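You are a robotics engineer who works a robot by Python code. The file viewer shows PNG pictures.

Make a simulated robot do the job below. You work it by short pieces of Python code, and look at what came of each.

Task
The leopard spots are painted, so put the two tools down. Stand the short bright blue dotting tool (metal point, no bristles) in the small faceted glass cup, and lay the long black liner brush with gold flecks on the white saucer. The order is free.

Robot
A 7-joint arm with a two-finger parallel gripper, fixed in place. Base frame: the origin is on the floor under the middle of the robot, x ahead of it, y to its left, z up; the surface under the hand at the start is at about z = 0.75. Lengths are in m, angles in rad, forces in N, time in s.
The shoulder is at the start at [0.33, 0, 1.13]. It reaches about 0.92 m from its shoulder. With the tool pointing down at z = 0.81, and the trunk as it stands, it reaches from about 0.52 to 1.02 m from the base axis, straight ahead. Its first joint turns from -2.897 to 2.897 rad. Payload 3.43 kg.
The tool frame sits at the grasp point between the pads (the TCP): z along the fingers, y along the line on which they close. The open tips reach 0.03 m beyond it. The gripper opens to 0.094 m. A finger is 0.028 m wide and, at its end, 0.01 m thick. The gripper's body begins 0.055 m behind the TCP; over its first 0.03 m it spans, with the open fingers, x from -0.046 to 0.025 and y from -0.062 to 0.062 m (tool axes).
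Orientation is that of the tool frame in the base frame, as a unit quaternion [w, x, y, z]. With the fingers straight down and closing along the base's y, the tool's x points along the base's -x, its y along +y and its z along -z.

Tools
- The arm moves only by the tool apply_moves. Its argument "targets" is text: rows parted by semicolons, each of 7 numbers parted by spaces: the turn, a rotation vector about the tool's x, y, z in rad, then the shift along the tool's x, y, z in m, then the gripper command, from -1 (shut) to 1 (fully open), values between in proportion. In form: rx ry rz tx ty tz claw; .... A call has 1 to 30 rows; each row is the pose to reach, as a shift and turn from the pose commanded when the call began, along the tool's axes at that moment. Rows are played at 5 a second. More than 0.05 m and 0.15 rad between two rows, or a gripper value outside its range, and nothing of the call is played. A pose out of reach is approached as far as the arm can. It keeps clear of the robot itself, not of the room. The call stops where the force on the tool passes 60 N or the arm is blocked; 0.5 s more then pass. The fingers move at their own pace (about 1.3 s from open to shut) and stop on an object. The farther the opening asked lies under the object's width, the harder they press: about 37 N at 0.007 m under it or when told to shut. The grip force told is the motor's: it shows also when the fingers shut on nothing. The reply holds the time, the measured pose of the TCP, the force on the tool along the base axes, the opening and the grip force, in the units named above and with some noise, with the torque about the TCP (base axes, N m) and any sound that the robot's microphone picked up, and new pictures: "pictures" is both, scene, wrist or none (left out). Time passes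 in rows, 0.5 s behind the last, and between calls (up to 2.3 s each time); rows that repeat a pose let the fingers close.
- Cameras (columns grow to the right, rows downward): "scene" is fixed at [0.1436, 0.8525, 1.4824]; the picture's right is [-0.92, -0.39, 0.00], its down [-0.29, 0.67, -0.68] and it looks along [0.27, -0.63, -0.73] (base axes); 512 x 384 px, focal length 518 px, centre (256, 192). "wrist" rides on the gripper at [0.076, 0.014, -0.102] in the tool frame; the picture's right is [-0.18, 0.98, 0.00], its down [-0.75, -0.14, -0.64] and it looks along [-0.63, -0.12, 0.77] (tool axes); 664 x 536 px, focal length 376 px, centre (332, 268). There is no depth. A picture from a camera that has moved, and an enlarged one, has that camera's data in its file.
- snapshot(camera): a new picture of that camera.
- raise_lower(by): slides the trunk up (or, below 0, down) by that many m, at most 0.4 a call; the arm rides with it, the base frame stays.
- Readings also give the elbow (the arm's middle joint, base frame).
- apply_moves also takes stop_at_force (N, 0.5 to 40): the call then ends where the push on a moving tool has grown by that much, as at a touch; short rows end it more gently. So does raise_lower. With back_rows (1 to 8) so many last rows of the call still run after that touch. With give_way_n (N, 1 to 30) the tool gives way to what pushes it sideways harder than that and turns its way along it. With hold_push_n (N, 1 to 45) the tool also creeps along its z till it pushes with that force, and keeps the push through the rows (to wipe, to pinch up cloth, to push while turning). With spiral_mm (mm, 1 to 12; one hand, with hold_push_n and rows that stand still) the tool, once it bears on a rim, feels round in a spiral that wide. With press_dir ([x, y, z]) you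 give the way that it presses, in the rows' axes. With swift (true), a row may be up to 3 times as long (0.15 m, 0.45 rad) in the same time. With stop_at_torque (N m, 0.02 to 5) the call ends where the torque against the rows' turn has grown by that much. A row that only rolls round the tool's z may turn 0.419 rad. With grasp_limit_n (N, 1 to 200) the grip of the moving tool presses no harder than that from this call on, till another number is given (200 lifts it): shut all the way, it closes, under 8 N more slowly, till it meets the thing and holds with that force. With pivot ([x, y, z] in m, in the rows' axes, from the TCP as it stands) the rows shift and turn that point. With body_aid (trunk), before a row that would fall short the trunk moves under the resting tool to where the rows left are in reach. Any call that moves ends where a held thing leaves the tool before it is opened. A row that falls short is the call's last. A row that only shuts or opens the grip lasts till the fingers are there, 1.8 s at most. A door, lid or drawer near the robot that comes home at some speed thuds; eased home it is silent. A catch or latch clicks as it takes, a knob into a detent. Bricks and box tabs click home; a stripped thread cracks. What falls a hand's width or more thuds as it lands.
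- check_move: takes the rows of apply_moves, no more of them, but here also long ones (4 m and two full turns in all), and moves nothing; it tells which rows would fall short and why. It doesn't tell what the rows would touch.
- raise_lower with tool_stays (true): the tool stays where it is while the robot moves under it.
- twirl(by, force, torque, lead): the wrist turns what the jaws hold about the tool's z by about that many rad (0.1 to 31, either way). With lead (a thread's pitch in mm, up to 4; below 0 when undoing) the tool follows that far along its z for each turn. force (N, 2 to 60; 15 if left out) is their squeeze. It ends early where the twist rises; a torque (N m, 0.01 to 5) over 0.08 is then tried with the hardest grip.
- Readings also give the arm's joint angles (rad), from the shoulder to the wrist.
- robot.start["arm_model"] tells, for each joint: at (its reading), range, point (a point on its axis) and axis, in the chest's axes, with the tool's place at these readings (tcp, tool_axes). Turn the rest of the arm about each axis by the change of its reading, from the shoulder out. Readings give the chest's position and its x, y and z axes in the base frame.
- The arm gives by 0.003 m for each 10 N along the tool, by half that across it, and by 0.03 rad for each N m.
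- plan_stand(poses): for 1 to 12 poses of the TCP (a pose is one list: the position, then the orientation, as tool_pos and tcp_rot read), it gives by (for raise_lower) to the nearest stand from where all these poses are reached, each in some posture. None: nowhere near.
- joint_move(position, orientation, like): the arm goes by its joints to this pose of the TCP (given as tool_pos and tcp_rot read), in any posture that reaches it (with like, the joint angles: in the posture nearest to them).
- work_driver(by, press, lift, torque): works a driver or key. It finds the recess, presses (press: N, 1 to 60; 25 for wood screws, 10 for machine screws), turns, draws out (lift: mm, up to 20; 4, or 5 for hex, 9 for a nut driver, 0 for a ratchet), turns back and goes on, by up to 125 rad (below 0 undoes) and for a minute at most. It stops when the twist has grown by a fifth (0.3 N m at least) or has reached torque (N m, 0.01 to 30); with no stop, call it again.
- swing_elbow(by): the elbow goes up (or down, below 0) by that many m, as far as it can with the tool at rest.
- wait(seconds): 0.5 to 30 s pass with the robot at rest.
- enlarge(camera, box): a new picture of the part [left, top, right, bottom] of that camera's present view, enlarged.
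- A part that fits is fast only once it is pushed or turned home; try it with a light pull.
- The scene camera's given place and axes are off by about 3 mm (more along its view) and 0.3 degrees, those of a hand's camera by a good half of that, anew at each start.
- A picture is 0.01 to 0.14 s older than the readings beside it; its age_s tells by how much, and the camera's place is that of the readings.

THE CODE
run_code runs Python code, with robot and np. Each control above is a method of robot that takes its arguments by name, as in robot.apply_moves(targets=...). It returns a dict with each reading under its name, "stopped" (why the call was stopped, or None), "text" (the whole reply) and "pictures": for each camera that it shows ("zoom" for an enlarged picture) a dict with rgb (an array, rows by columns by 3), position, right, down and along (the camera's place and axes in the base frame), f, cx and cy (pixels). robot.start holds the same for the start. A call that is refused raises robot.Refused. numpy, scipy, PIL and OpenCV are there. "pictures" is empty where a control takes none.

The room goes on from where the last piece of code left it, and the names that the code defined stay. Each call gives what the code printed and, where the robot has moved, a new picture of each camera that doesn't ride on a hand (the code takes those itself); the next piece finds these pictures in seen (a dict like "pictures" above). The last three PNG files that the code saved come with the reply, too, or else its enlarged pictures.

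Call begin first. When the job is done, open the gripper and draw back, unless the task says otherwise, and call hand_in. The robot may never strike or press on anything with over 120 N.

Request:
begin()

```text
The code runs in /workdir/runs/start0.
clock: 0.0
tool_pos: [0.5864, 0.2939, 1.0763]
tcp_rot: [0.001, 0.001, 1.0, 0.0]
contact_force: [0.8, -0.2, -0.4]
torque: [-0.02, 0.0, -0.01]
opening: 0.0938
finger_force: 0.2
joint angles: [-1.738, 1.545, 1.115, 1.899, -1.702, -2.011, -0.183]
elbow: [0.3024, 0.3718, 1.1382]
trunk travel left (down, up): [-0.325, 0.285]
chest position: [0.3301, -0.0007, 1.1297]
chest axes: [[1.0, 0.0004, -0.0001], [-0.0004, 1.0, -0.0002], [0.0001, 0.0002, 1.0]]
at 0 s; pictures: scene
```

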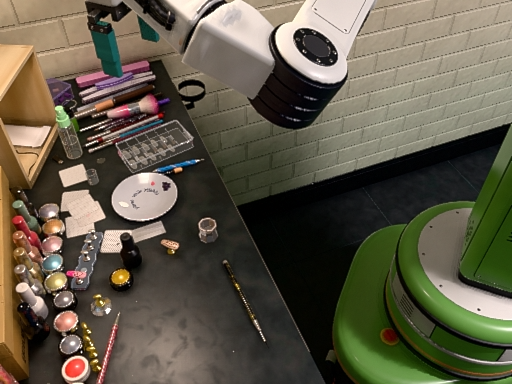

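```python
from PIL import Image
print(robot.start.keys())
for k,v in robot.start.items():
    if k not in ('pictures',): print(k, v)
r=robot.snapshot(camera='wrist')
print(r['text'])
p=r['pictures']['wrist']
print({k:v for k,v in p.items() if k!='rgb'})
Image.fromarray(p['rgb']).save('w0.png')
r=robot.enlarge(camera='scene', box=[100,120,240,260])
z=r['pictures']['zoom'];print({k:v for k,v in z.items() if k!='rgb'}, z['rgb'].shape)
Image.fromarray(z['rgb']).save('z0.png')
r=robot.enlarge(camera='scene', box=[160,200,310,360])
z2=r['pictures']['zoom']
Image.fromarray(z2['rgb']).save('z1.png')
```

```text
dict_keys(['stopped', 'text', 'clock', 'tool_pos', 'tcp_rot', 'contact_force', 'torque', 'opening', 'finger_force', 'joint angles', 'elbow', 'trunk travel left (down, up)', 'chest position', 'chest axes', 'pictures', 'arm_model'])
stopped None
text clock: 0.0
tool_pos: [0.5864, 0.2939, 1.0763]
tcp_rot: [0.001, 0.001, 1.0, 0.0]
contact_force: [0.8, -0.2, -0.4]
torque: [-0.02, 0.0, -0.01]
opening: 0.0938
finger_force: 0.2
joint angles: [-1.738, 1.545, 1.115, 1.899, -1.702, -2.011, -0.183]
elbow: [0.3024, 0.3718, 1.1382]
trunk travel left (down, up): [-0.325, 0.285]
chest position: [0.3301, -0.0007, 1.1297]
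chest axes: [[1.0, 0.0004, -0.0001], [-0.0004, 1.0, -0.0002], [0.0001, 0.0002, 1.0]]
clock 0.0
tool_pos [0.5864, 0.2939, 1.0763]
tcp_rot [0.001, 0.001, 1.0, 0.0]
contact_force [0.8, -0.2, -0.4]
torque [-0.02, 0.0, -0.01]
opening 0.0938
finger_force 0.2
joint angles [-1.738, 1.545, 1.115, 1.899, -1.702, -2.011, -0.183]
elbow [0.3024, 0.3718, 1.1382]
trunk travel left (down, up) [-0.325, 0.285]
chest position [0.3301, -0.0007, 1.1297]
chest axes [[1.0, 0.0004, -0.0001], [-0.0004, 1.0, -0.0002], [0.0001, 0.0002, 1.0]]
arm_model {'at': [-1.738, 1.54549, 1.11439, 1.89839, -1.70135, -2.00992, -0.18396], 'range': [[-2.86234, 2.86234], [-1.15192, 2.16421], [-2.56563, 2.56563], [0.03491, 2.56563], [-2.86234, 2.86234], [-2.00713, 2.00713], [-3.00197, 3.00197]], 'point': [[-0.0002, -0.0002, 0.1003], [-0.0001, -0.0002, 0.0003], [-0.0187, 0.1095, -0.0025], [-0.0287, 0.3716, 0.0074], [0.0697, 0.3911, 0.0567], [0.257, 0.2906, 0.1518], [0.257, 0.2906, 0.0818]], 'axis': [[0.0001, 0.0002, -1.0], [0.986, 0.1665, 0.0001], [-0.1664, 0.9857, -0.0252], [0.4384, 0.0511, -0.8973], [0.8898, -0.1653, 0.4253], [-0.1826, -0.9832, -0.0001], [0.0001, 0.0001, -1.0]], 'slides': [False, False, False, False, False, False, False], 'tcp': [0.257, 0.2906, -0.0532], 'tool_axes': [[-1.0, -0.0003, -0.0001], [-0.0003, 1.0, 0.0001], [0.0001, 0.0001, -1.0]]}
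taken
{'position': array([0.5102, 0.3045, 1.1777]), 'right': array([ 1.837e-01,  9.829e-01, -1.000e-04]), 'down': array([ 0.754 , -0.1408,  0.6417]), 'along': array([ 0.6307, -0.1179, -0.7669]), 'f': 376.0, 'cx': 332.0, 'cy': 268.0, 'age_s': 0.079}
{'position': array([0.1436, 0.8525, 1.4824]), 'right': array([-0.9208, -0.39  ,  0.    ]), 'down': array([-0.2852,  0.6735, -0.682 ]), 'along': array([ 0.2659, -0.628 , -0.7314]), 'f': 1420.5, 'cx': 491.9, 'cy': 197.5, 'age_s': 0.095} (384, 512, 3)
at 0 s; pictures: w0.png, z0.png, z1.png
```

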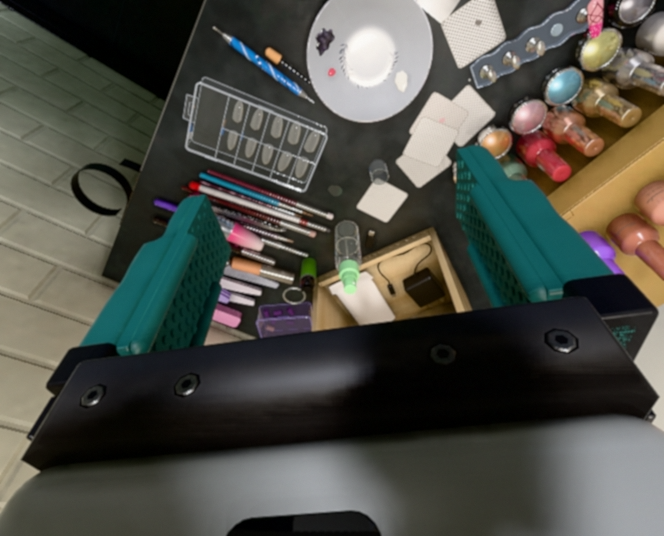

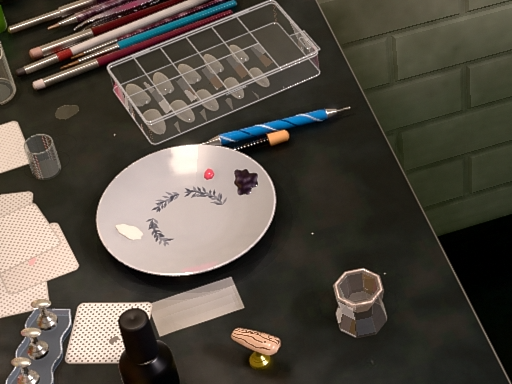

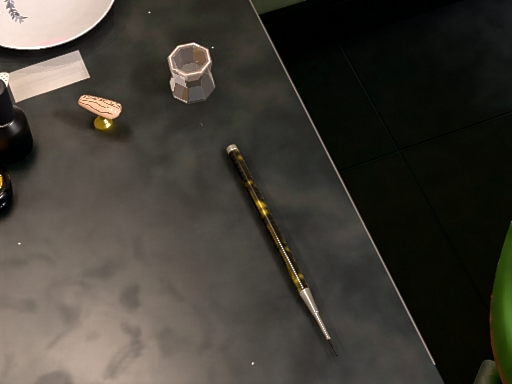

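```python
from scipy.spatial.transform import Rotation as Rot
import cv2
np.set_printoptions(precision=4, suppress=True)
def ray(p,u,v):
    d=p['along']+p['right']*(u-p['cx'])/p['f']+p['down']*(v-p['cy'])/p['f']
    return np.array(p['position']),d/np.linalg.norm(d)
def onz(p,u,v,z):
    o,d=ray(p,u,v); return o+d*(z-o[2])/d[2]
def proj(p,X):
    d=np.array(X)-p['position']; a=d@p['along']
    return np.array([p['cx']+p['f']*(d@p['right'])/a,p['cy']+p['f']*(d@p['down'])/a])
def tri(obs):
    A=np.zeros((3,3));b=np.zeros(3)
    for p,u,v in obs:
        o,d=ray(p,u,v);M=np.eye(3)-np.outer(d,d);A+=M;b+=M@o
    X=np.linalg.solve(A,b)
    return X,[np.round(proj(p,X)-np.array([u,v]),1) for p,u,v in obs]
W0=p;Z0=z;Z1=z2
print('tip R',tri([(W0,212,27),(Z0,351,108)]))
print('cup',onz(Z0,361,323,.75), onz(Z1,193,90,.75))
print('brush',onz(Z1,231,148,.754),onz(Z1,338,355,.754))
print('blue',onz(Z0,351,108,.754),onz(W0,212,27,.754),onz(W0,315,102,.754))
print('saucer',onz(Z0,186,209,.765),onz(W0,369,56,.765))
print('pink',tri([(W0,331.5,72.5),(Z0,209,174)]))
for nm,box in [('a',[145,145,215,190]),('b',[185,205,230,250]),('c',[105,165,185,230])]:
    r=robot.enlarge(camera='scene', box=box); globals()['S'+nm]=r['pictures']['zoom']
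    Image.fromarray(r['pictures']['zoom']['rgb']).save(f's{nm}.png')
```

```text
tip R (array([0.5425, 0.1808, 0.7505]), [array([ 0.1, -0. ]), array([0.2, 0. ])])
cup [0.4448 0.3598 0.75  ] [0.4443 0.359  0.75  ]
brush [0.3944 0.3979 0.754 ] [0.2654 0.5141 0.754 ]
blue [0.5406 0.1841 0.754 ] [0.5421 0.1817 0.754 ] [0.627  0.2641 0.754 ]
saucer [0.5932 0.3282 0.765 ] [0.592  0.3258 0.765 ]
pink (array([0.6012, 0.2868, 0.7568]), [array([-0.1, -0.2]), array([-0.1,  0. ])])
at 0 s; pictures: sa.png, sb.png, sc.png
```

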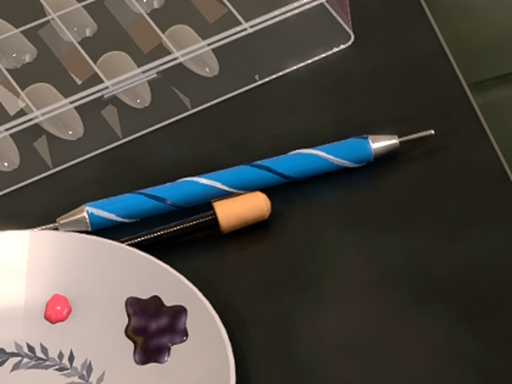

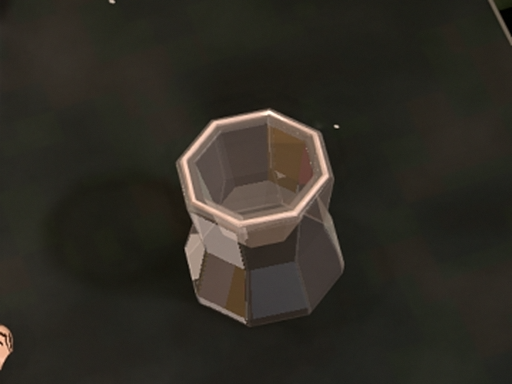

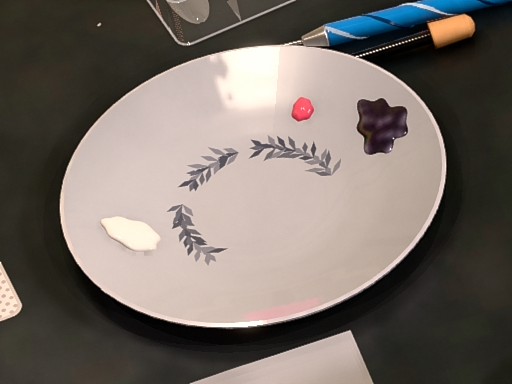

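```python
def q2R(q): return Rot.from_quat([q[1],q[2],q[3],q[0]]).as_matrix()
def R2q(R):
    q=Rot.from_matrix(R).as_quat(); return [float(q[3]),float(q[0]),float(q[1]),float(q[2])]
ST={'p':np.array(robot.start['tool_pos']),'R':q2R(robot.start['tcp_rot']),'g':1.0,'last':robot.start}
def upd(r):
    ST['p']=np.array(r['tool_pos']);ST['R']=q2R(r['tcp_rot']);ST['last']=r
def mkrows(way,g=None,dl=0.03,da=0.1,p0=None,R0=None):
    p0=ST['p'] if p0 is None else p0; R0=ST['R'] if R0 is None else R0
    g=ST['g'] if g is None else g
    rows=[];pa,Ra=p0,R0
    for pb,Rb in way:
        pb=np.array(pb,float)
        rv=Rot.from_matrix(Ra.T@Rb).as_rotvec()
        n=max(1,int(np.ceil(max(np.linalg.norm(pb-pa)/dl,np.linalg.norm(rv)/da))))
        for i in range(1,n+1):
            pi=pa+(pb-pa)*i/n; Ri=Ra@Rot.from_rotvec(rv*i/n).as_matrix()
            rows.append(list(Rot.from_matrix(R0.T@Ri).as_rotvec())+list(R0.T@(pi-p0))+[g])
        pa,Ra=pb,Rb
    return rows
def txt(rows): return '; '.join(' '.join('%.5f'%x for x in r) for r in rows)
def brief(r):
    print('t',r['clock'],'pos',r['tool_pos'],'q',r['tcp_rot'],'F',r['contact_force'],'T',r['torque'],'open',r['opening'],'gf',r['finger_force'],'stop',r['stopped'])
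    print('   J',r['joint angles'],'elbow',r['elbow'],'chest z',r['chest position'][2])
    for l in r['text'].split('\n'):
        if l.split(':')[0] not in ('clock','tool_pos','tcp_rot','contact_force','torque','opening','finger_force','joint angles','elbow','trunk travel left (down, up)','chest position','chest axes'): print('   >>',l)
def go(p,R=None,g=None,dl=0.03,da=0.1,**kw):
    R=ST['R'] if R is None else R
    if g is not None: ST['g']=g
    rows=mkrows([(p,R)],dl=dl,da=da)
    assert len(rows)<=30,len(rows)
    r=robot.apply_moves(targets=txt(rows),**kw);upd(r);brief(r);return r
def chk(way,dl=0.1,da=0.3):
    r=robot.check_move(targets=txt(mkrows(way,dl=dl,da=da)));print(r['text']);return r
def Rd(yaw,tilt=0):
    # fingers down; tool -x (camera's look) toward heading yaw; tilt>0 swings the fingers toward that heading
    R0=np.array([[-1,0,0],[0,1,0],[0,0,-1.]])
    return Rot.from_euler('z',yaw,degrees=True).as_matrix()@Rot.from_euler('y',-tilt,degrees=True).as_matrix()@R0
def snap(name,cam='wrist'):
    p=robot.snapshot(camera=cam)['pictures'][cam];Image.fromarray(p['rgb']).save(name+'.png');return p
def zoom(name,box,cam='wrist'):
    p=robot.enlarge(camera=cam,box=[int(round(b)) for b in box])['pictures']['zoom'];Image.fromarray(p['rgb']).save(name+'.png');return p
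print(Rd(0,30))
chk([([0.56,0.25,0.93],Rd(0,0))])
chk([([0.44,0.36,0.93],Rd(0,0))])
chk([([0.56,0.21,0.93],Rd(45,0))])
chk([([0.33,0.45,0.93],Rd(-42,0))])
chk([([0.33,0.45,0.93],Rd(138,0))])
```

```text
[[-0.866  0.     0.5  ]
 [ 0.     1.     0.   ]
 [-0.5    0.    -0.866]]
every row is in reach
every row is in reach
every row is in reach
every row is in reach
every row is in reach
at 0 s; pictures: scene
```

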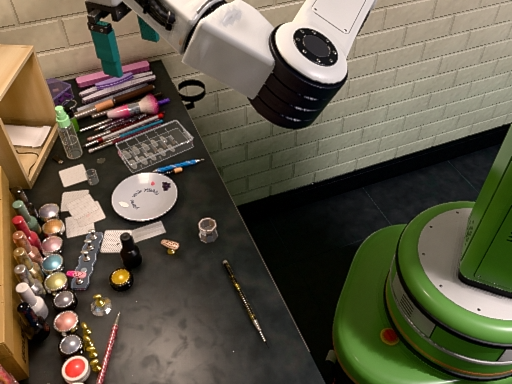

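```python
r=go([0.56,0.23,0.92],Rd(0,-10))
W1=snap('w1')
print(W1['position'],W1['along'])
```

```text
t 1.7 pos [0.5592, 0.2284, 0.9205] q [-0.088, -0.001, 0.996, 0.0] F [-0.4, -0.7, -0.1] T [-0.02, 0.02, -0.01] open 0.0938 gf 0.1 stop None
   J [-1.752, 1.573, 1.614, 2.126, -1.613, -1.696, -0.377] elbow [0.2997, 0.3711, 1.1273] chest z 1.131
   >> joints allow a turn about the tool's z of: [3.316, -2.618]
[0.5026 0.2403 1.0353] [ 0.4861 -0.1174 -0.866 ]
at 2 s; pictures: scene, w1.png
```

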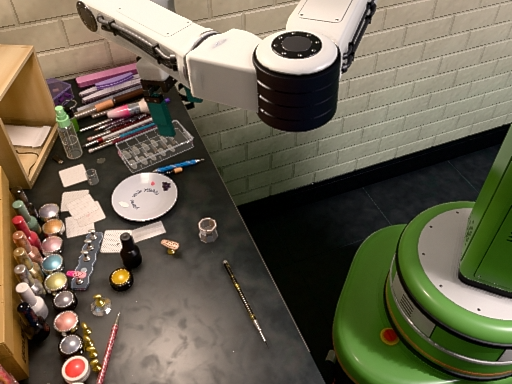

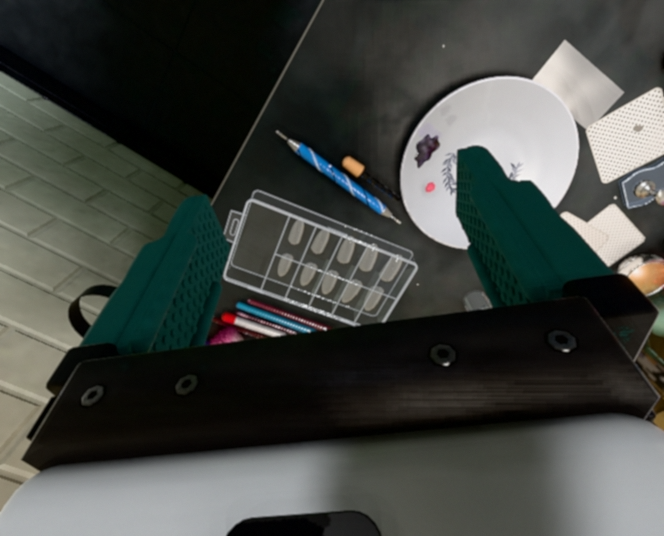

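```python
Z2=zoom('z2',[262,115,412,236])
print(Z2['rgb'].shape)
r=go(ST['p'],Rd(0,-10),g=-1)
r=robot.apply_moves(targets='0 0 0 0 0 0 -1');upd(r);brief(r)
Wc=snap('wc')
Sc1=zoom('sc1',[120,60,220,160],'scene')
```

```text
(536, 664, 3)
t 2.9 pos [0.5595, 0.2288, 0.9203] q [-0.088, 0.0, 0.996, 0.0] F [-0.4, 0.1, 0.6] T [0.02, 0.02, 0.01] open 0.0406 gf 0.1 stop None
   J [-1.752, 1.573, 1.614, 2.122, -1.613, -1.698, -0.374] elbow [0.2997, 0.3711, 1.1273] chest z 1.1309
   >> joints allow a turn about the tool's z of: [3.316, -2.618]
t 3.5 pos [0.5599, 0.2278, 0.92] q [-0.088, 0.0, 0.996, 0.0] F [-0.2, -0.2, 0.2] T [0.02, -0.03, 0.0] open 0.0 gf 21.5 stop None
   J [-1.754, 1.573, 1.613, 2.126, -1.614, -1.698, -0.375] elbow [0.2983, 0.3718, 1.1309] chest z 1.1309
   >> mean force: [0.21, 0.06, 0.34]
   >> joints allow a turn about the tool's z of: [3.316, -2.618]
at 3 s; pictures: scene, z2.png, wc.png, sc1.png
```

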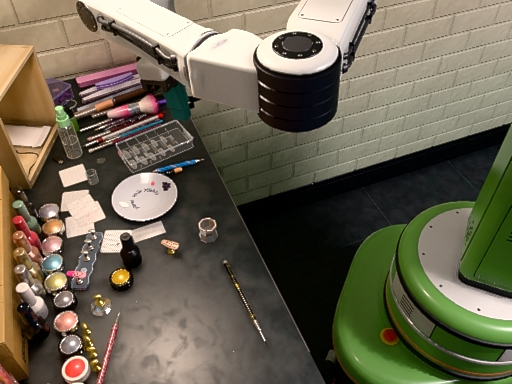

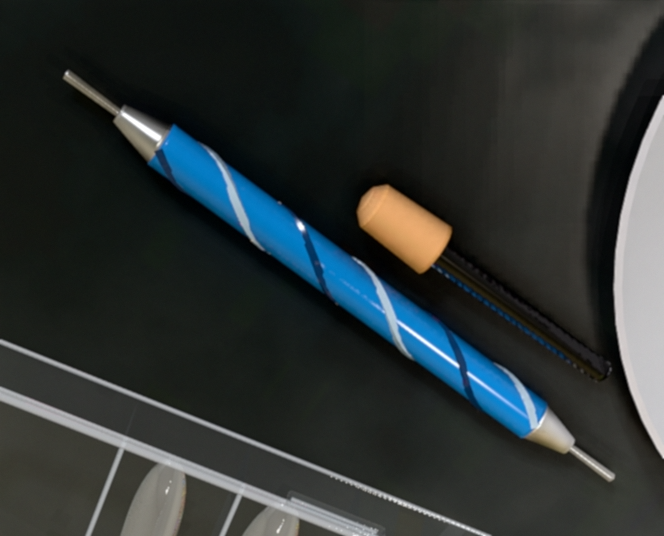

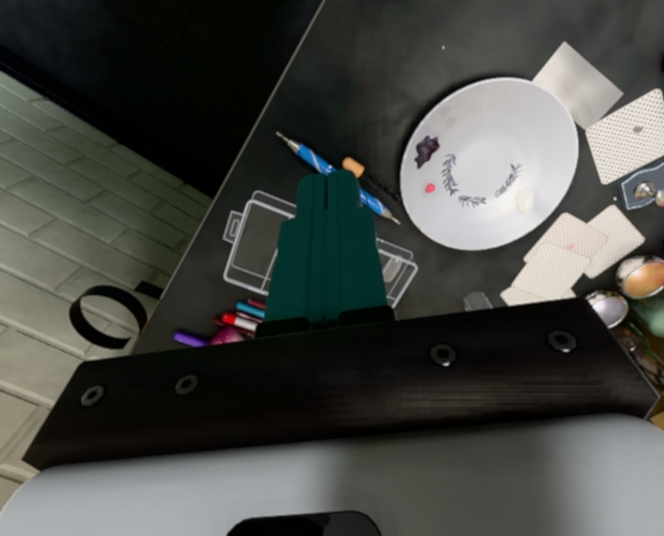

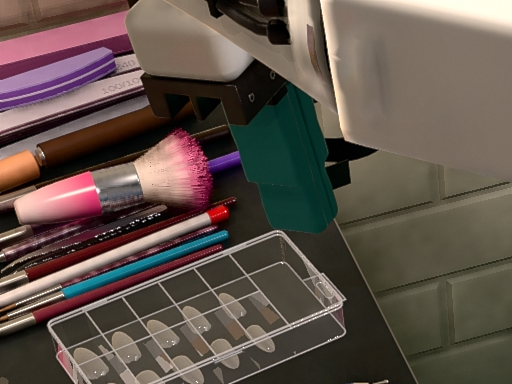

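```python
A,e=tri([(W0,212,27),(Z0,351,108),(Sa,434,132),(Z2,66,73)]);print('tipA',A,e)
B,e=tri([(W0,315,102),(Z2,614,479)]);print('tipB',B,e)
print('ferrule A',tri([(Sa,399,141),(Z2,118,114)]))
print('ferrule B',tri([(Sa,57,223),(Z2,572,448)]))
zc=0.7545
for n,uv in dict(tipA=(66,73),tipB=(614,479),fA=(118,114),bA=(162,144),bB=(537,421),fB=(572,448),s1=(175,124),s2=(149,163),bit0=(364,201),bit1=(437,250),bit2=(608,374),bs1=(387,185),bs2=(360,226)).items():
    print(n,onz(Z2,*uv,zc))
for uv in [(0,342),(250,440),(490,535)]: print('box',onz(Z2,*uv,0.75),onz(Z2,*uv,0.765))
# fingertip in tool frame
def toolray(p,u,v,pose=None):
    P,R=(ST['p'],ST['R']) if pose is None else pose
    o,d=ray(p,u,v);return R.T@(o-P),R.T@d
o,d=toolray(Wc,326,174);print(o,d,o+d*(0.03-o[2])/d[2], o+d*(0-o[1])/d[1])
r=go([0.445,0.36,0.88],Rd(0,-20),g=1)
W2=snap('w2')
c=proj(W2,[0.4445,0.3595,0.765]);print(c)
Z3=zoom('z3',[c[0]-62,c[1]-50,c[0]+62,c[1]+50])
```

```text
tipA [0.5425 0.182  0.7517] [array([ 1. , -0.1]), array([-0.7, -0.2]), array([0.4, 0.1]), array([-7.3, -3.2])]
tipB [0.6262 0.2641 0.7583] [array([-0.2,  0.4]), array([ 1.8, -2.5])]
ferrule A (array([0.5503, 0.1897, 0.7521]), [array([-2.1,  0.1]), array([-2.6, -3.5])])
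ferrule B (array([0.6201, 0.257 , 0.7548]), [array([-2.6, -1. ]), array([-1.6, -4.4])])
tipA [0.5427 0.1837 0.7545]
tipB [0.6283 0.2641 0.7545]
fA [0.5505 0.1905 0.7545]
bA [0.5564 0.1965 0.7545]
bB [0.6149 0.2517 0.7545]
fB [0.6211 0.2573 0.7545]
s1 [0.5536 0.1993 0.7545]
s2 [0.559  0.1937 0.7545]
bit0 [0.5713 0.2278 0.7545]
bit1 [0.5816 0.2386 0.7545]
bit2 [0.6083 0.2649 0.7545]
bs1 [0.5694 0.2319 0.7545]
bs2 [0.5753 0.2264 0.7545]
box [0.5858 0.1595 0.75  ] [0.5814 0.1637 0.765 ]
box [0.6116 0.1999 0.75  ] [0.6059 0.202  0.765 ]
box [0.6378 0.2406 0.75  ] [0.6307 0.2406 0.765 ]
[ 0.0771  0.0128 -0.1039] [-0.4253 -0.0956  0.9   ] [ 0.0138 -0.0014  0.03  ] [0.0202 0.     0.0166]
t 5.1 pos [0.4449, 0.3578, 0.8799] q [-0.174, -0.002, 0.985, -0.001] F [1.0, 0.2, 0.4] T [-0.01, 0.02, 0.02] open 0.0939 gf 0.1 stop None
   J [-2.054, 1.604, 1.756, 1.929, -1.497, -1.731, 0.122] elbow [0.191, 0.3451, 1.1389] chest z 1.1309
   >> joints allow a turn about the tool's z of: [2.793, -3.142]
[347.3518 195.3808]
at 5 s; pictures: scene, w2.png, z3.png
```

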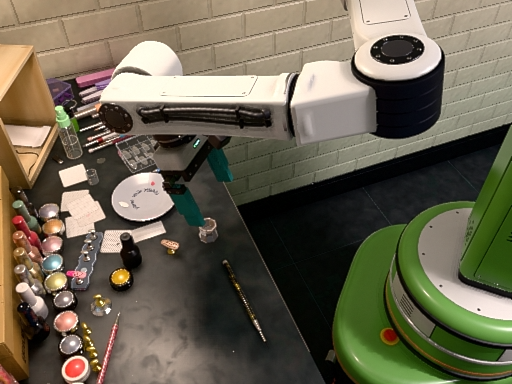

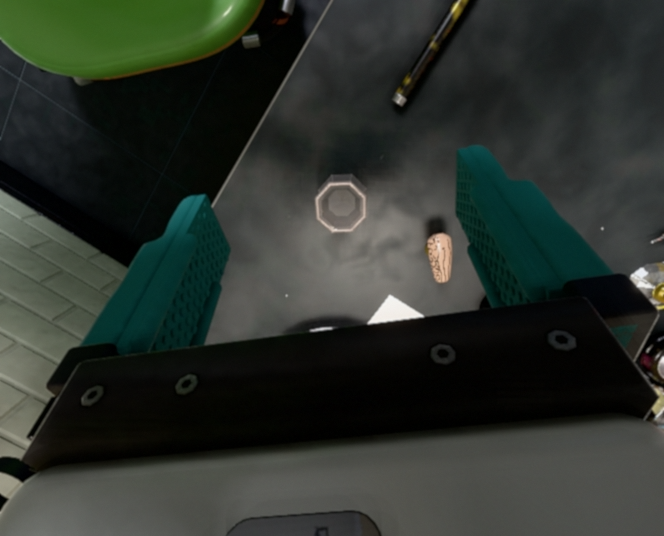

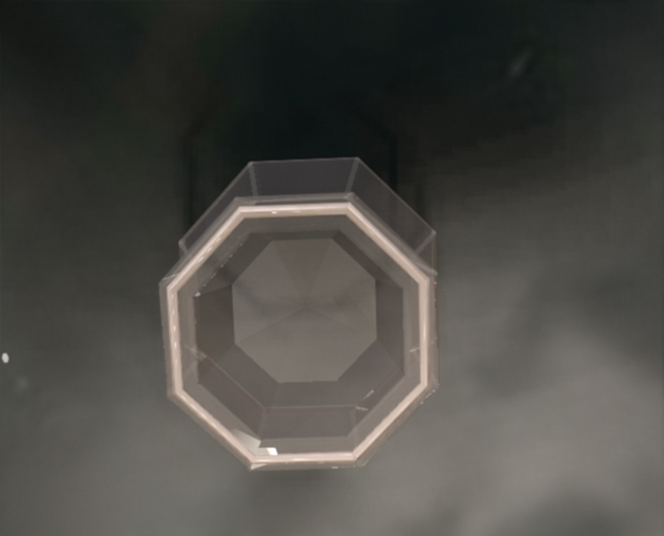

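```python
C,e=tri([(Z3,300,334),(Sb,255,166)]);print('rim',C,e)
rim=[(240,209),(349,206),(424,282),(422,385),(353,457),(254,459),(178,391),(172,289)]
for uv in rim:
    X=onz(Z3,*uv,C[2]);print(X,np.linalg.norm(X[:2]-C[:2]),np.degrees(np.arctan2(X[1]-C[1],X[0]-C[0])),proj(Sb,X))
fl=[(273,239),(333,237),(376,278),(376,338),(335,380),(276,382),(234,342),(232,282)]
for zz in [0.755,0.76,0.765,0.77]:
    P=np.array([onz(Z3,*uv,zz) for uv in fl]);print(zz,P.mean(0),np.linalg.norm(P-P.mean(0),axis=1).mean(),[np.round(proj(Sb,X)) for X in P])
r=go([0.44,0.36,0.845],Rd(0,10),g=1)
W3=snap('w3')
c=proj(W3,[0.4445,0.3575,0.765]);print(c)
Z4=zoom('z4',[c[0]-62,c[1]-50,c[0]+62,c[1]+50])
```

```text
rim [0.4475 0.3552 0.7811] [array([-4.1, -7. ]), array([-3.9, -0.4])]
[0.4338 0.3513 0.7811] 0.014253808586832109 -163.97660595140616 [319.708  172.1254]
[0.4354 0.363  0.7811] 0.014400469237818472 147.2025577010002 [287.2465 210.9729]
[0.4448 0.3698 0.7811] 0.014881585088747868 100.40878044867348 [230.5764 221.078 ]
[0.4561 0.368  0.7811] 0.015430025034971312 56.08757143987605 [185.0462 197.6755]
[0.463  0.3592 0.7811] 0.016075462960424128 14.24342568947953 [174.5515 156.4552]
[0.4616 0.348  0.7811] 0.0158098136647302 -26.97964513652299 [205.74   120.3599]
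[0.4525 0.3409 0.7811] 0.015157281596479886 -70.63691316079242 [260.4408 109.1548]
[0.4411 0.3423 0.7811] 0.014342767485326337 -116.23804728554204 [306.6608 130.4825]
0.755 [0.4504 0.3546 0.755 ] 0.009576995113948168 [array([293., 244.]), array([274., 268.]), array([239., 275.]), array([210., 260.]), array([204., 233.]), array([224., 210.]), array([258., 203.]), array([287., 217.])]
0.76 [0.4495 0.3549 0.76  ] 0.009383754695991184 [array([294., 231.]), array([275., 255.]), array([241., 261.]), array([212., 247.]), array([206., 221.]), array([226., 198.]), array([259., 191.]), array([288., 205.])]
0.765 [0.4486 0.3553 0.765 ] 0.009190514278034193 [array([295., 219.]), array([276., 242.]), array([242., 248.]), array([214., 234.]), array([208., 208.]), array([227., 186.]), array([260., 179.]), array([288., 193.])]
0.77 [0.4477 0.3556 0.77  ] 0.008997273860077211 [array([295., 206.]), array([277., 228.]), array([244., 235.]), array([216., 221.]), array([211., 196.]), array([229., 173.]), array([261., 167.]), array([289., 181.])]
t 6.8 pos [0.4401, 0.3617, 0.8456] q [0.089, 0.002, 0.996, 0.0] F [-0.3, -0.6, 0.2] T [0.0, -0.01, -0.02] open 0.0939 gf 0.1 stop None
   J [-2.396, 1.408, 1.691, 2.033, -1.433, -1.37, 0.36] elbow [0.0892, 0.2758, 1.0627] chest z 1.1272
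   >> joints allow a turn about the tool's z of: [2.618, -3.491]
[320.7272 134.7004]
at 7 s; pictures: scene, w3.png, z4.png
```

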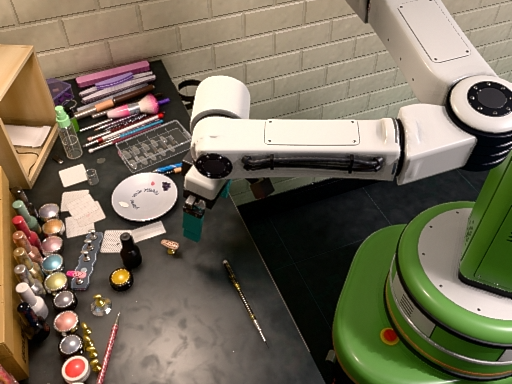

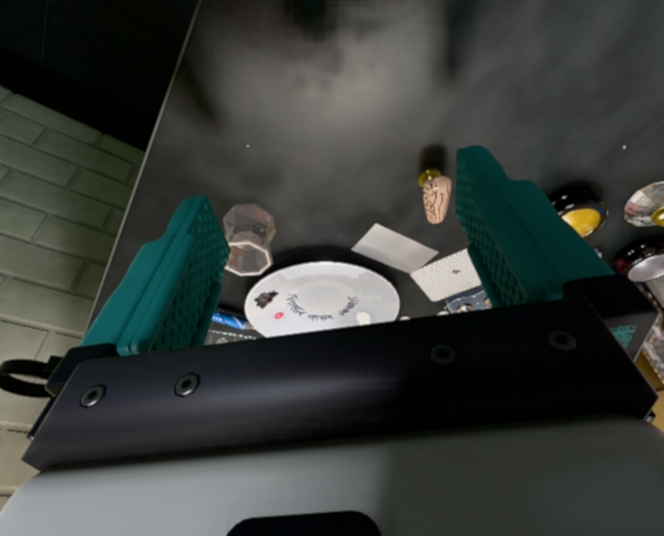

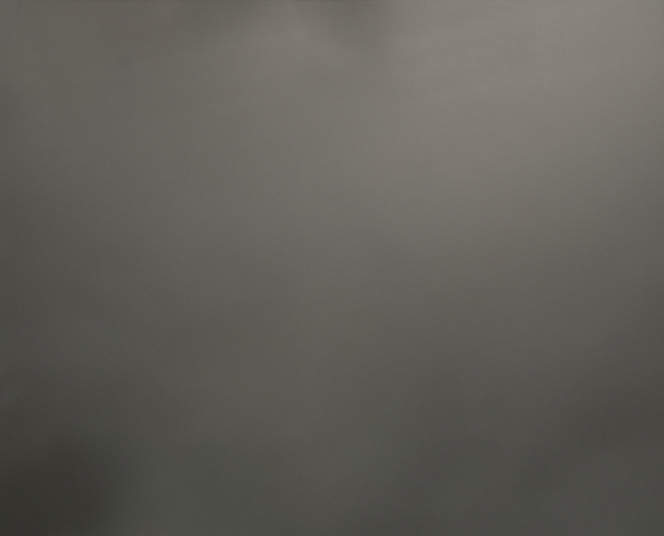

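```python
S3=seen['scene']
print('nail stand W2',onz(W2,437,235,.752),'W3',onz(W3,430,178,.752),'scene',onz(Z0,261,360,.752))
print('speck W2',onz(W2,287,295,.75),'W3',onz(W3,248,146,.75),'scene',onz(Z0,313,234,.75))
print('cup now',onz(W3,249,222,.75),onz(W3,247,258,.781))
print('cup scene px', proj(S3,onz(W3,249,222,.75)), 'tcp px',proj(S3,ST['p']))
Z5=zoom('z5',[150,160,270,270],'scene')
Z6=zoom('z6',[190,190,314,290])
W4=snap('w4')
print(W3['position'],W3['along'],W4['position'],W4['along'])
```

```text
nail stand W2 [0.4826 0.4146 0.752 ] W3 [0.4924 0.4134 0.752 ] scene [0.4892 0.4125 0.752 ]
speck W2 [0.5126 0.3028 0.75  ] W3 [0.4517 0.3159 0.75  ] scene [0.5099 0.3033 0.75  ]
cup now [0.5047 0.297  0.75  ] [0.5058 0.2988 0.781 ]
cup scene px [194.8024 203.8011] tcp px [206.4427 203.6489]
[0.3474 0.3755 0.9334] [ 0.7561 -0.1196 -0.6434] [0.3474 0.3755 0.9334] [ 0.7561 -0.1196 -0.6434]
at 7 s; pictures: z5.png, z6.png, w4.png
```

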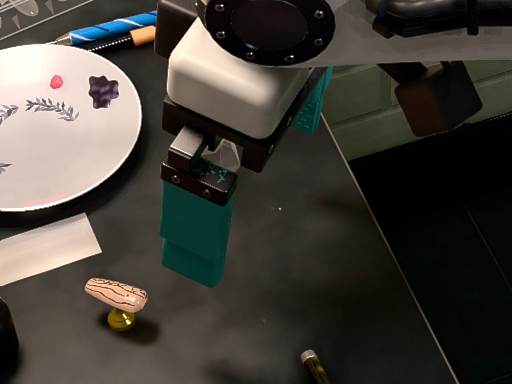

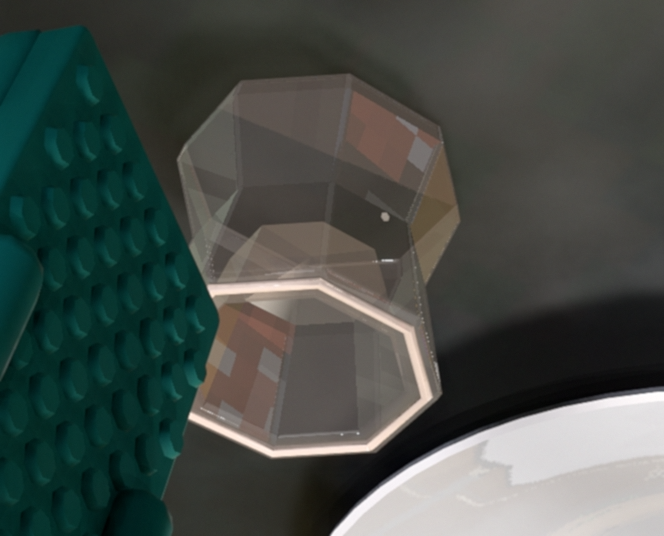

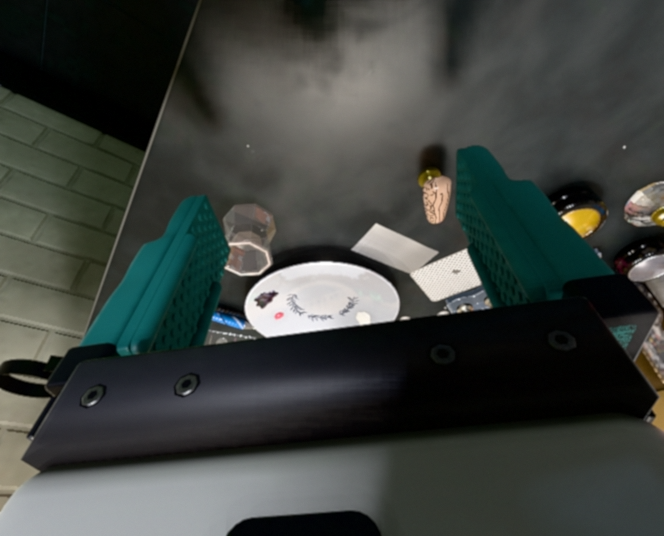

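```python
r=go([0.44,0.36,0.92],Rd(0,10),g=1,dl=0.02)
r=go([0.50,0.30,0.92],Rd(0,-20),g=1,dl=0.02,da=0.07)
W5=snap('w5')
c=proj(W5,[0.505,0.298,0.765]);print(c)
Z7=zoom('z7',[c[0]-56,c[1]-45,c[0]+56,c[1]+45])
c=proj(seen['scene'],[0.505,0.298,0.765]);print(c)
Z8=zoom('z8',[c[0]-43,c[1]-32,c[0]+43,c[1]+32],'scene')
```

```text
t 8.1 pos [0.4408, 0.3614, 0.9197] q [0.088, 0.002, 0.996, 0.0] F [0.5, 0.7, 0.4] T [0.01, -0.02, 0.01] open 0.0939 gf 0.0 stop None
   J [-2.389, 1.504, 1.557, 2.066, -1.574, -1.449, 0.33] elbow [0.0882, 0.2812, 1.1057] chest z 1.1302
   >> joints allow a turn about the tool's z of: [2.618, -3.316]
t 10.2 pos [0.5023, 0.2978, 0.9194] q [-0.174, -0.002, 0.985, 0.002] F [-0.2, 0.4, -0.4] T [0.01, -0.02, 0.0] open 0.0939 gf 0.1 stop None
   J [-1.88, 1.712, 1.731, 2.014, -1.669, -1.716, -0.12] elbow [0.2556, 0.3617, 1.1741] chest z 1.1272
   >> joints allow a turn about the tool's z of: [3.142, -2.967]
[346.7168 191.6827]
[193.7244 198.8088]
at 10 s; pictures: scene, w5.png, z7.png, z8.png
```

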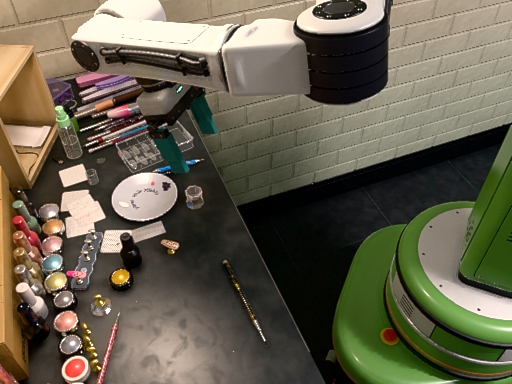

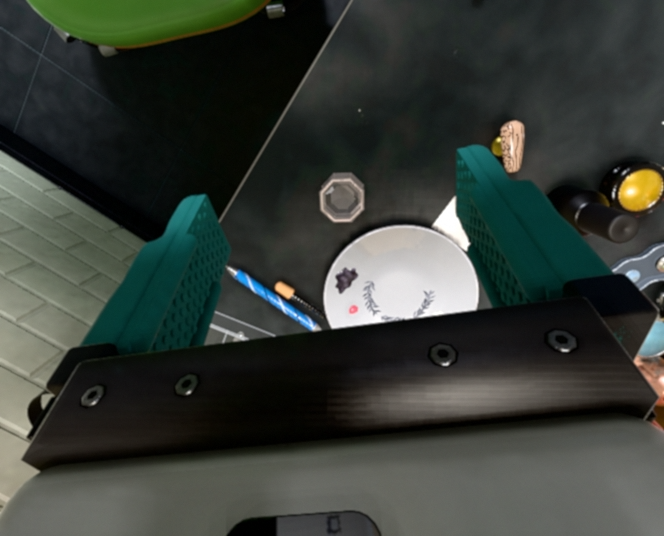

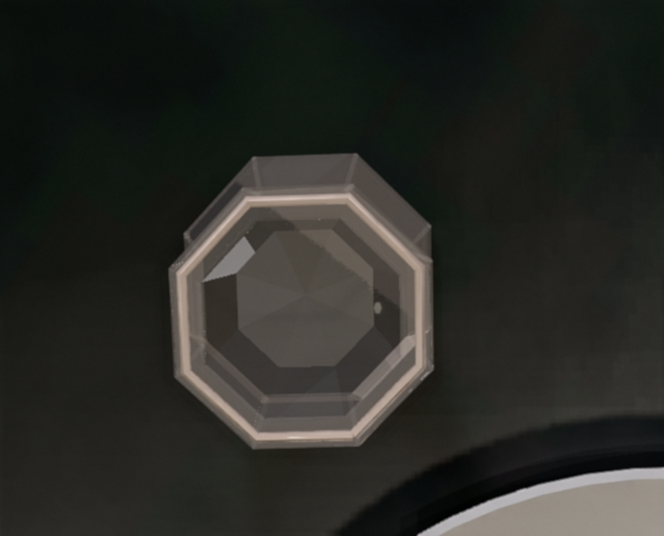

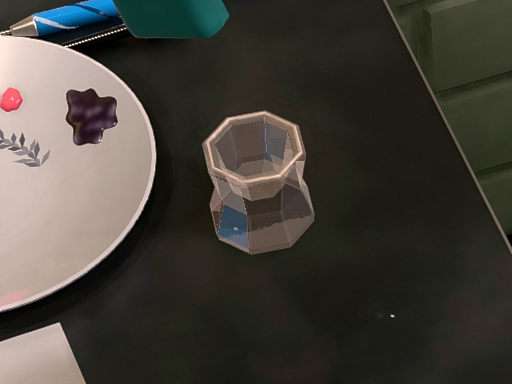

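```python
C,e=tri([(Z7,301,317),(Z8,254,148)]);print('rim',C,e)
print('rim corner',tri([(Z7,350,198),(Z6,320,286)]))
print('rim corner',tri([(Z7,420,268),(Z6,414,330)]))
print('rim corner',tri([(Z7,421,366),(Z6,428,398)]))
print('rim corner',tri([(Z7,354,435),(Z6,369,448)]))
print('rim corner',tri([(Z7,257,437),(Z6,275,453)]))
print('floor corner',tri([(Z7,274,229),(Z6,261,224)]))
print('floor corner',tri([(Z7,333,228),(Z6,328,222)]))
print('base corner',tri([(Z7,253,157),(Z6,240,80)]))
print('base corner',tri([(Z7,358,153),(Z6,350,73)]))
print('base corner',tri([(Z7,431,226),(Z6,441,125)]))
def big(p,box,name,s=3,gam=0.7):
    im=Image.fromarray(p['rgb']).crop(box);im=im.resize((im.width*s,im.height*s),Image.BICUBIC)
    a=np.asarray(im).astype(float);a=(a-a.min())/(np.percentile(a,98)-a.min());a=np.clip(a,0,1)**gam
    Image.fromarray((a*255).astype(np.uint8)).save(name+'.png')
big(Z6,(170,60,480,470),'b1',2,1)
big(Z7,(150,140,450,460),'b2',3,1)
big(Sb,(160,95,360,335),'b3',4,1)
```

```text
rim [0.507  0.2939 0.7798] [array([-5.7, -8.3]), array([-3.5, -0.1])]
rim corner (array([0.4961, 0.3029, 0.7785]), [array([7.3, 2.4]), array([-8.5, -1.4])])
rim corner (array([0.5056, 0.3101, 0.7779]), [array([10.4,  3.1]), array([-11.5,  -2. ])])
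rim corner (array([0.5168, 0.3083, 0.7783]), [array([8.5, 2.5]), array([-9.3, -1.6])])
rim corner (array([0.5236, 0.299 , 0.7788]), [array([6.7, 2.1]), array([-7.3, -1.2])])
rim corner (array([0.5222, 0.2876, 0.7786]), [array([7.7, 2.5]), array([-8.5, -1.3])])
floor corner (array([0.5001, 0.2924, 0.7625]), [array([6.3, 2.2]), array([-7.4, -1.3])])
floor corner (array([0.5013, 0.2999, 0.7626]), [array([8.5, 2.8]), array([-9.8, -1.7])])
base corner (array([0.4929, 0.2901, 0.7445]), [array([6.7, 2.5]), array([-8.1, -1.5])])
base corner (array([0.4945, 0.3036, 0.7448]), [array([5.6, 1.9]), array([-6.7, -1.3])])
base corner (array([0.5053, 0.3115, 0.7441]), [array([5. , 1.6]), array([-5.9, -1.1])])
at 10 s; pictures: b1.png, b2.png, b3.png
```

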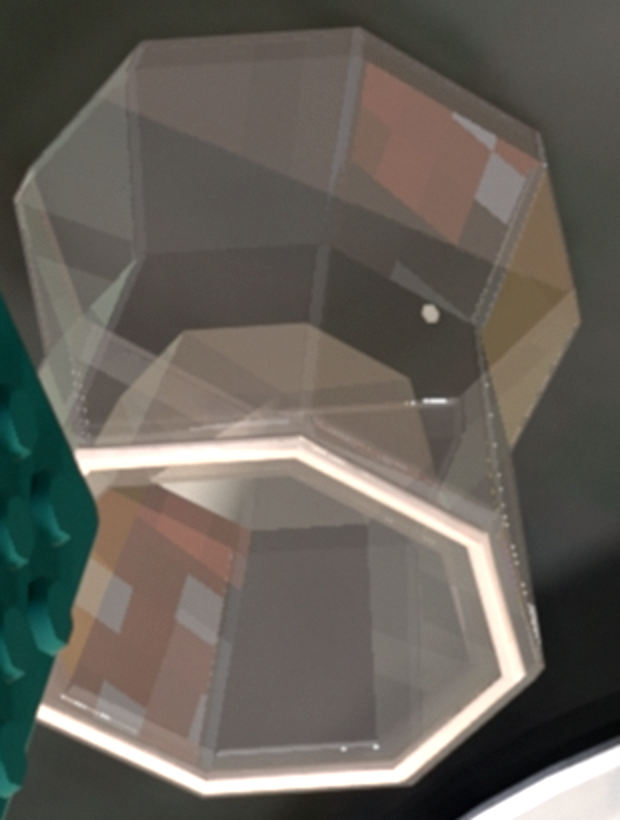

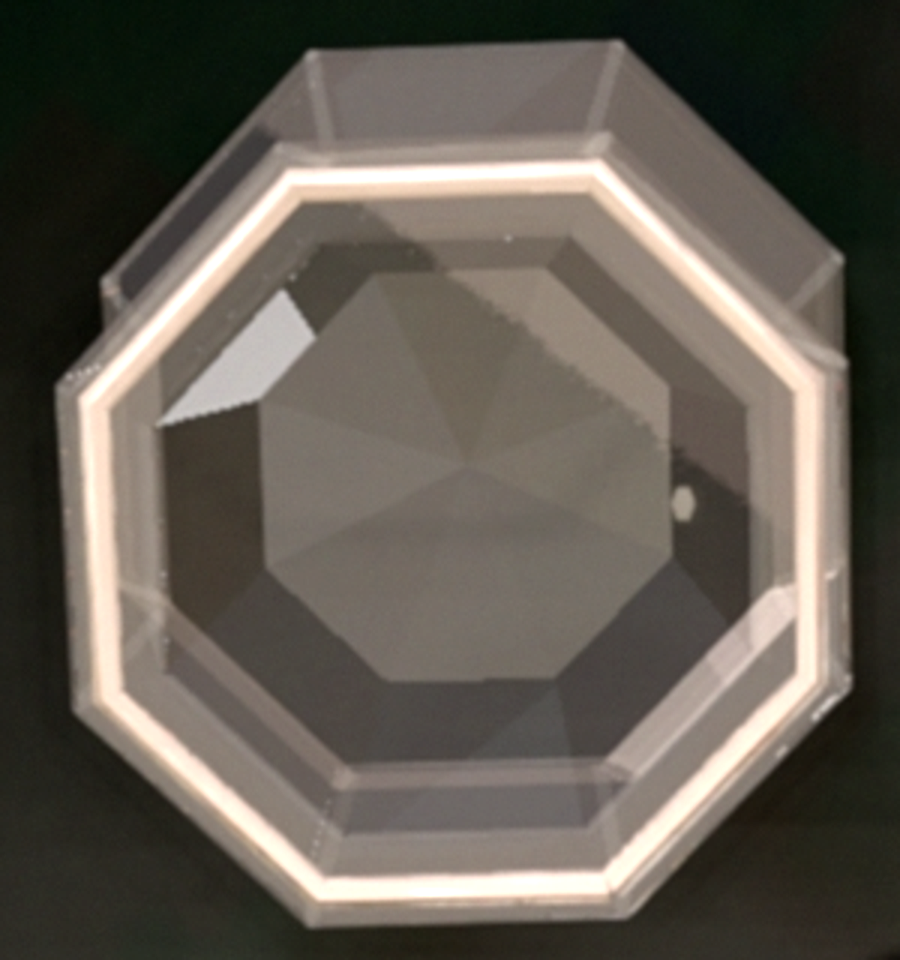

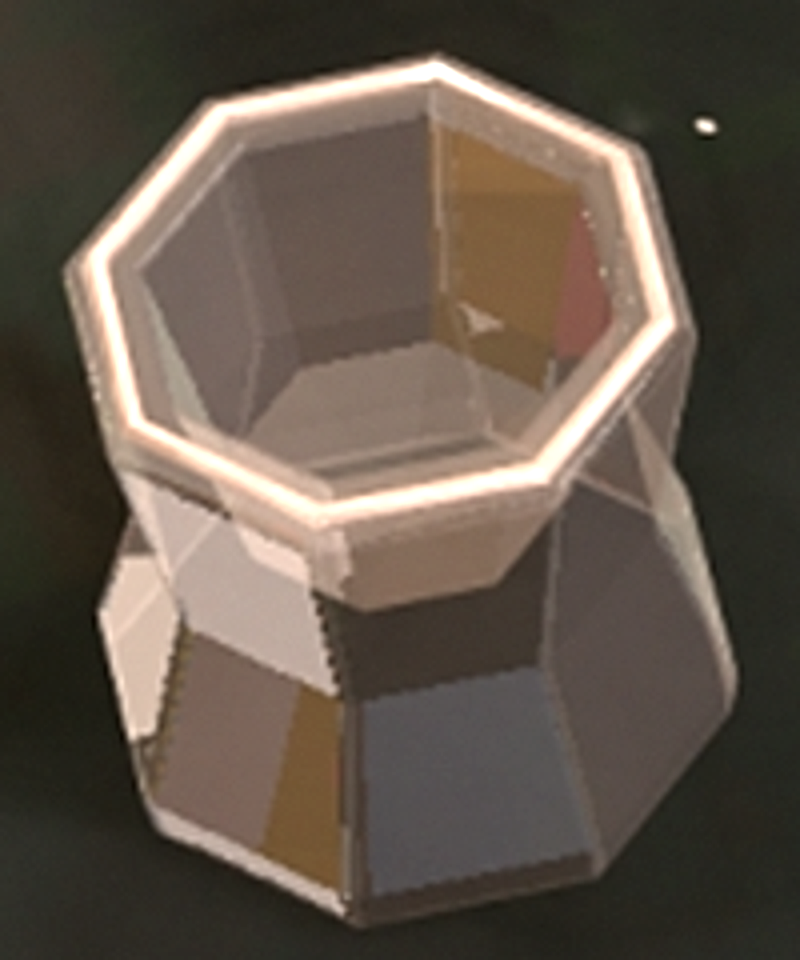

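```python
r=go([0.575,0.335,0.93],Rd(-30,-15),g=1,dl=0.02,da=0.07)
W6=snap('w6')
r=go([0.34,0.447,0.93],Rd(-42,0),g=1,dl=0.025,da=0.07)
W7=snap('w7')
r=go([0.36,0.43,0.90],Rd(-42,-20),g=1,dl=0.025,da=0.07)
W8=snap('w8')
```

```text
t 12.3 pos [0.574, 0.3364, 0.931] q [-0.128, 0.259, 0.957, 0.03] F [1.0, 0.4, 0.5] T [0.01, -0.01, -0.02] open 0.0939 gf 0.1 stop None
   J [-1.754, 1.703, 1.677, 1.866, -1.567, -1.676, 0.428] elbow [0.3005, 0.3705, 1.175] chest z 1.1315
   >> joints allow a turn about the tool's z of: [2.443, -3.316]
t 15.0 pos [0.338, 0.445, 0.9281] q [0.004, 0.356, 0.934, 0.001] F [0.9, -0.5, -0.6] T [-0.02, -0.02, 0.03] open 0.0939 gf 0.1 stop None
   J [-2.47, 1.618, 1.604, 1.796, -1.613, -1.522, 1.407] elbow [0.063, 0.2602, 1.1427] chest z 1.1285
   >> joints allow a turn about the tool's z of: [1.571, -4.363]
t 16.6 pos [0.3608, 0.4304, 0.8995] q [-0.166, 0.352, 0.919, 0.064] F [-0.3, 0.8, -0.6] T [-0.02, 0.0, 0.0] open 0.0939 gf 0.0 stop None
   J [-2.323, 1.705, 1.724, 1.988, -1.319, -1.55, 1.047] elbow [0.1037, 0.2952, 1.1733] chest z 1.1286
   >> joints allow a turn about the tool's z of: [1.92, -4.189]
at 17 s; pictures: scene, w6.png, w7.png, w8.png
```

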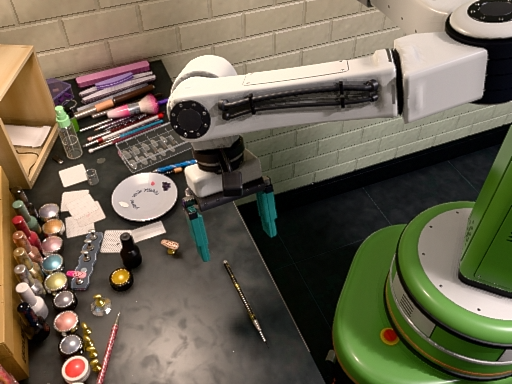

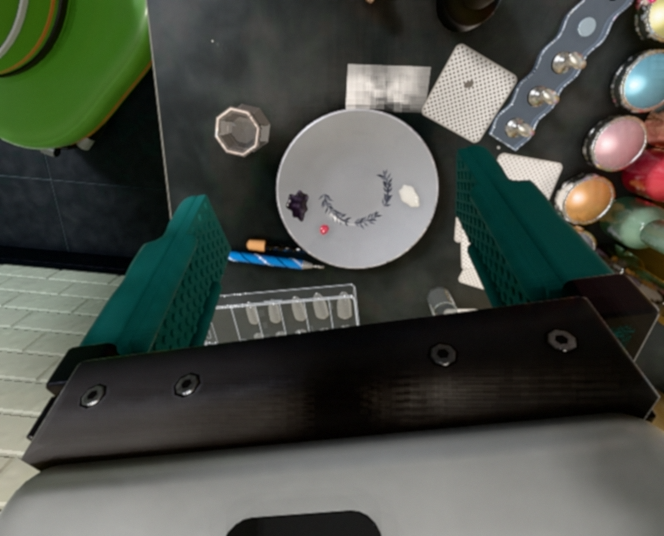

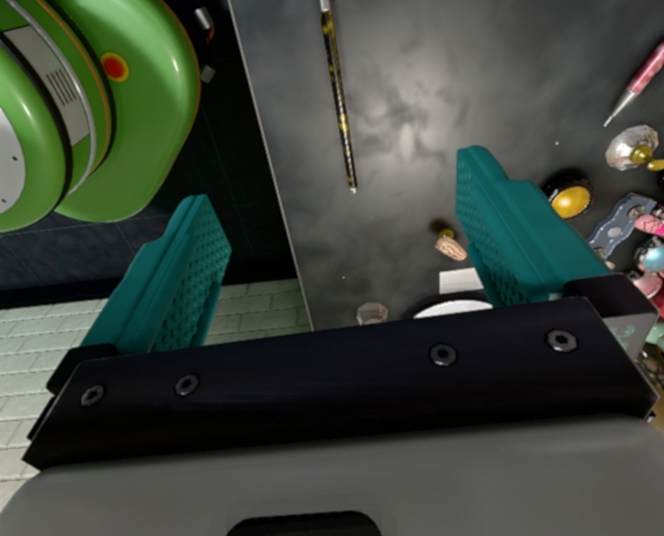

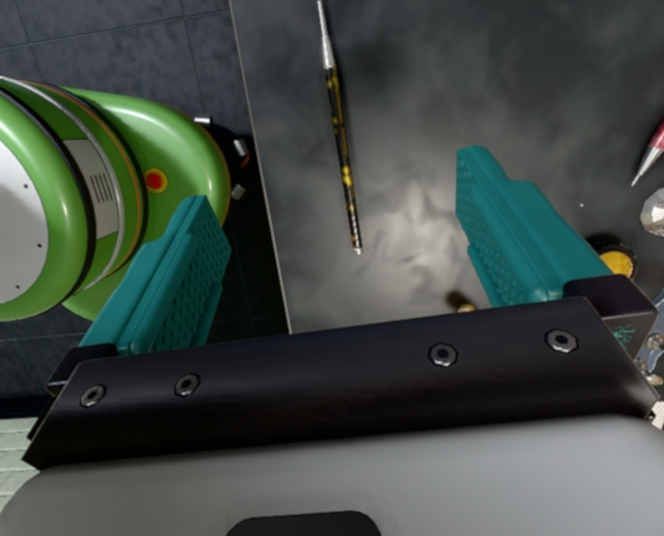

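```python
from scipy.optimize import least_squares
def cen(p,u,v,r=4):
    a=p['rgb'].astype(float).mean(2);u0,v0=int(round(u)),int(round(v))
    x0=max(0,u0-r);y0=max(0,v0-r)
    s=a[y0:v0+r+1,x0:u0+r+1];w=np.clip(s-(np.median(s)+0.35*(s.max()-np.median(s))),0,None)
    yy,xx=np.mgrid[y0:y0+s.shape[0],x0:x0+s.shape[1]]
    return (p,(w*xx).sum()/w.sum()+0.5,(w*yy).sum()/w.sum()+0.5)
def cenred(p,u,v,r=8):
    a=p['rgb'].astype(float);a=a[...,0]-a[...,1];u0,v0=int(u),int(v)
    s=a[v0-r:v0+r+1,u0-r:u0+r+1];w=(s>0.5*s.max())*1.
    yy,xx=np.mgrid[v0-r:v0+r+1,u0-r:u0+r+1]
    return (p,(w*xx).sum()/w.sum()+0.5,(w*yy).sum()/w.sum()+0.5)
PTS={'s1':[cen(W3,248,146),cen(W5,359.5,110),cen(W6,213,42),cen(W7,343.5,277),cen(Z8,392,316,6),cen(Sb,337,126,7),cen(Z3,5,357,9)],
's2':[cen(W2,287,295),cen(Z7,377,308,10),cen(Z6,385,216,10),cen(Z0,313,234),cen(W1,443,46)],
's3':[cen(W7,556.5,143),cen(W8,582,205),cen(W2,603,228.5),cen(W3,624,147),cen(Z1,19,243)],
'pink':[cenred(W0,331,72),cenred(W1,430,187),cenred(W5,353,309),cenred(W6,324,229),cenred(W3,278,315),cenred(Sc,302,109,18)],
'tipA':[(Z2,66,73),(Sa,434,132),(W0,212,27)]}
def isscene(p): return p['position'][2]>1.45
CAL=np.zeros(12)
def fix(p,x=None):
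    x=CAL if x is None else x
    y=x[6:] if isscene(p) else x[:6]
    M=np.array([p['right'],p['down'],p['along']]).T
    M2=M@Rot.from_rotvec(y[3:6]).as_matrix()
    q=dict(p);q['position']=p['position']+M@y[:3];q['right'],q['down'],q['along']=M2.T
    return q
def bundle():
    names=list(PTS);X0=np.concatenate([tri(PTS[n])[0] for n in names])
    def res(x):
        out=list(x[:3]/0.0018)+list(x[3:6]/0.003)+list(x[6:9]/0.003)+list(x[9:12]/0.005)
        for i,n in enumerate(names):
            X=x[12+3*i:15+3*i]
            for p,u,v in PTS[n]:
                sig=p['f']*(0.0007 if isscene(p) else 0.002)
                out+=list((proj(fix(p,x),X)-[u,v])/sig)
        return np.array(out)
    s=least_squares(res,np.concatenate([np.zeros(12),X0]),x_scale=0.001)
    print(s.x[:12],s.cost)
    for i,n in enumerate(names):
        X=s.x[12+3*i:15+3*i];print(n,X,[np.round((proj(fix(p,s.x),X)-[u,v])*376/p['f'],1) for p,u,v in PTS[n]])
    return s.x[:12]
CAL=bundle()
Z9=zoom('z9',[270,0,410,113]);Z10=zoom('z10',[285,160,425,273])
```

```text
[-0.0017  0.0014  0.0017 -0.003   0.0001  0.0039 -0.0016 -0.0006  0.0001
  0.0028 -0.0013  0.0032] 17.183394480556075
s1 [0.4537 0.3139 0.7506] [array([-0.6, -0. ]), array([ 0.2, -1.2]), array([0.4, 0.3]), array([-0.7, -0.2]), array([-0.1,  0. ]), array([-0.1,  0. ]), array([0.2, 0.7])]
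s2 [0.5146 0.301  0.7519] [array([0.1, 0.4]), array([ 0.3, -1.4]), array([-0.5, -0.1]), array([ 0., -0.]), array([0.3, 1. ])]
s3 [0.4983 0.5197 0.7508] [array([-1.3, -0.1]), array([ 0.1, -0.2]), array([1.9, 0.5]), array([-1.1, -0.1]), array([-0.,  0.])]
pink [0.6039 0.2861 0.7608] [array([0.2, 0.2]), array([0.5, 0.6]), array([ 0. , -0.4]), array([0., 0.]), array([-0.5, -0.2]), array([ 0.1, -0. ])]
tipA [0.5449 0.1821 0.7566] [array([-0.4,  0.2]), array([ 0.1, -0.1]), array([ 0.8, -0.1])]
at 17 s; pictures: z9.png, z10.png
```

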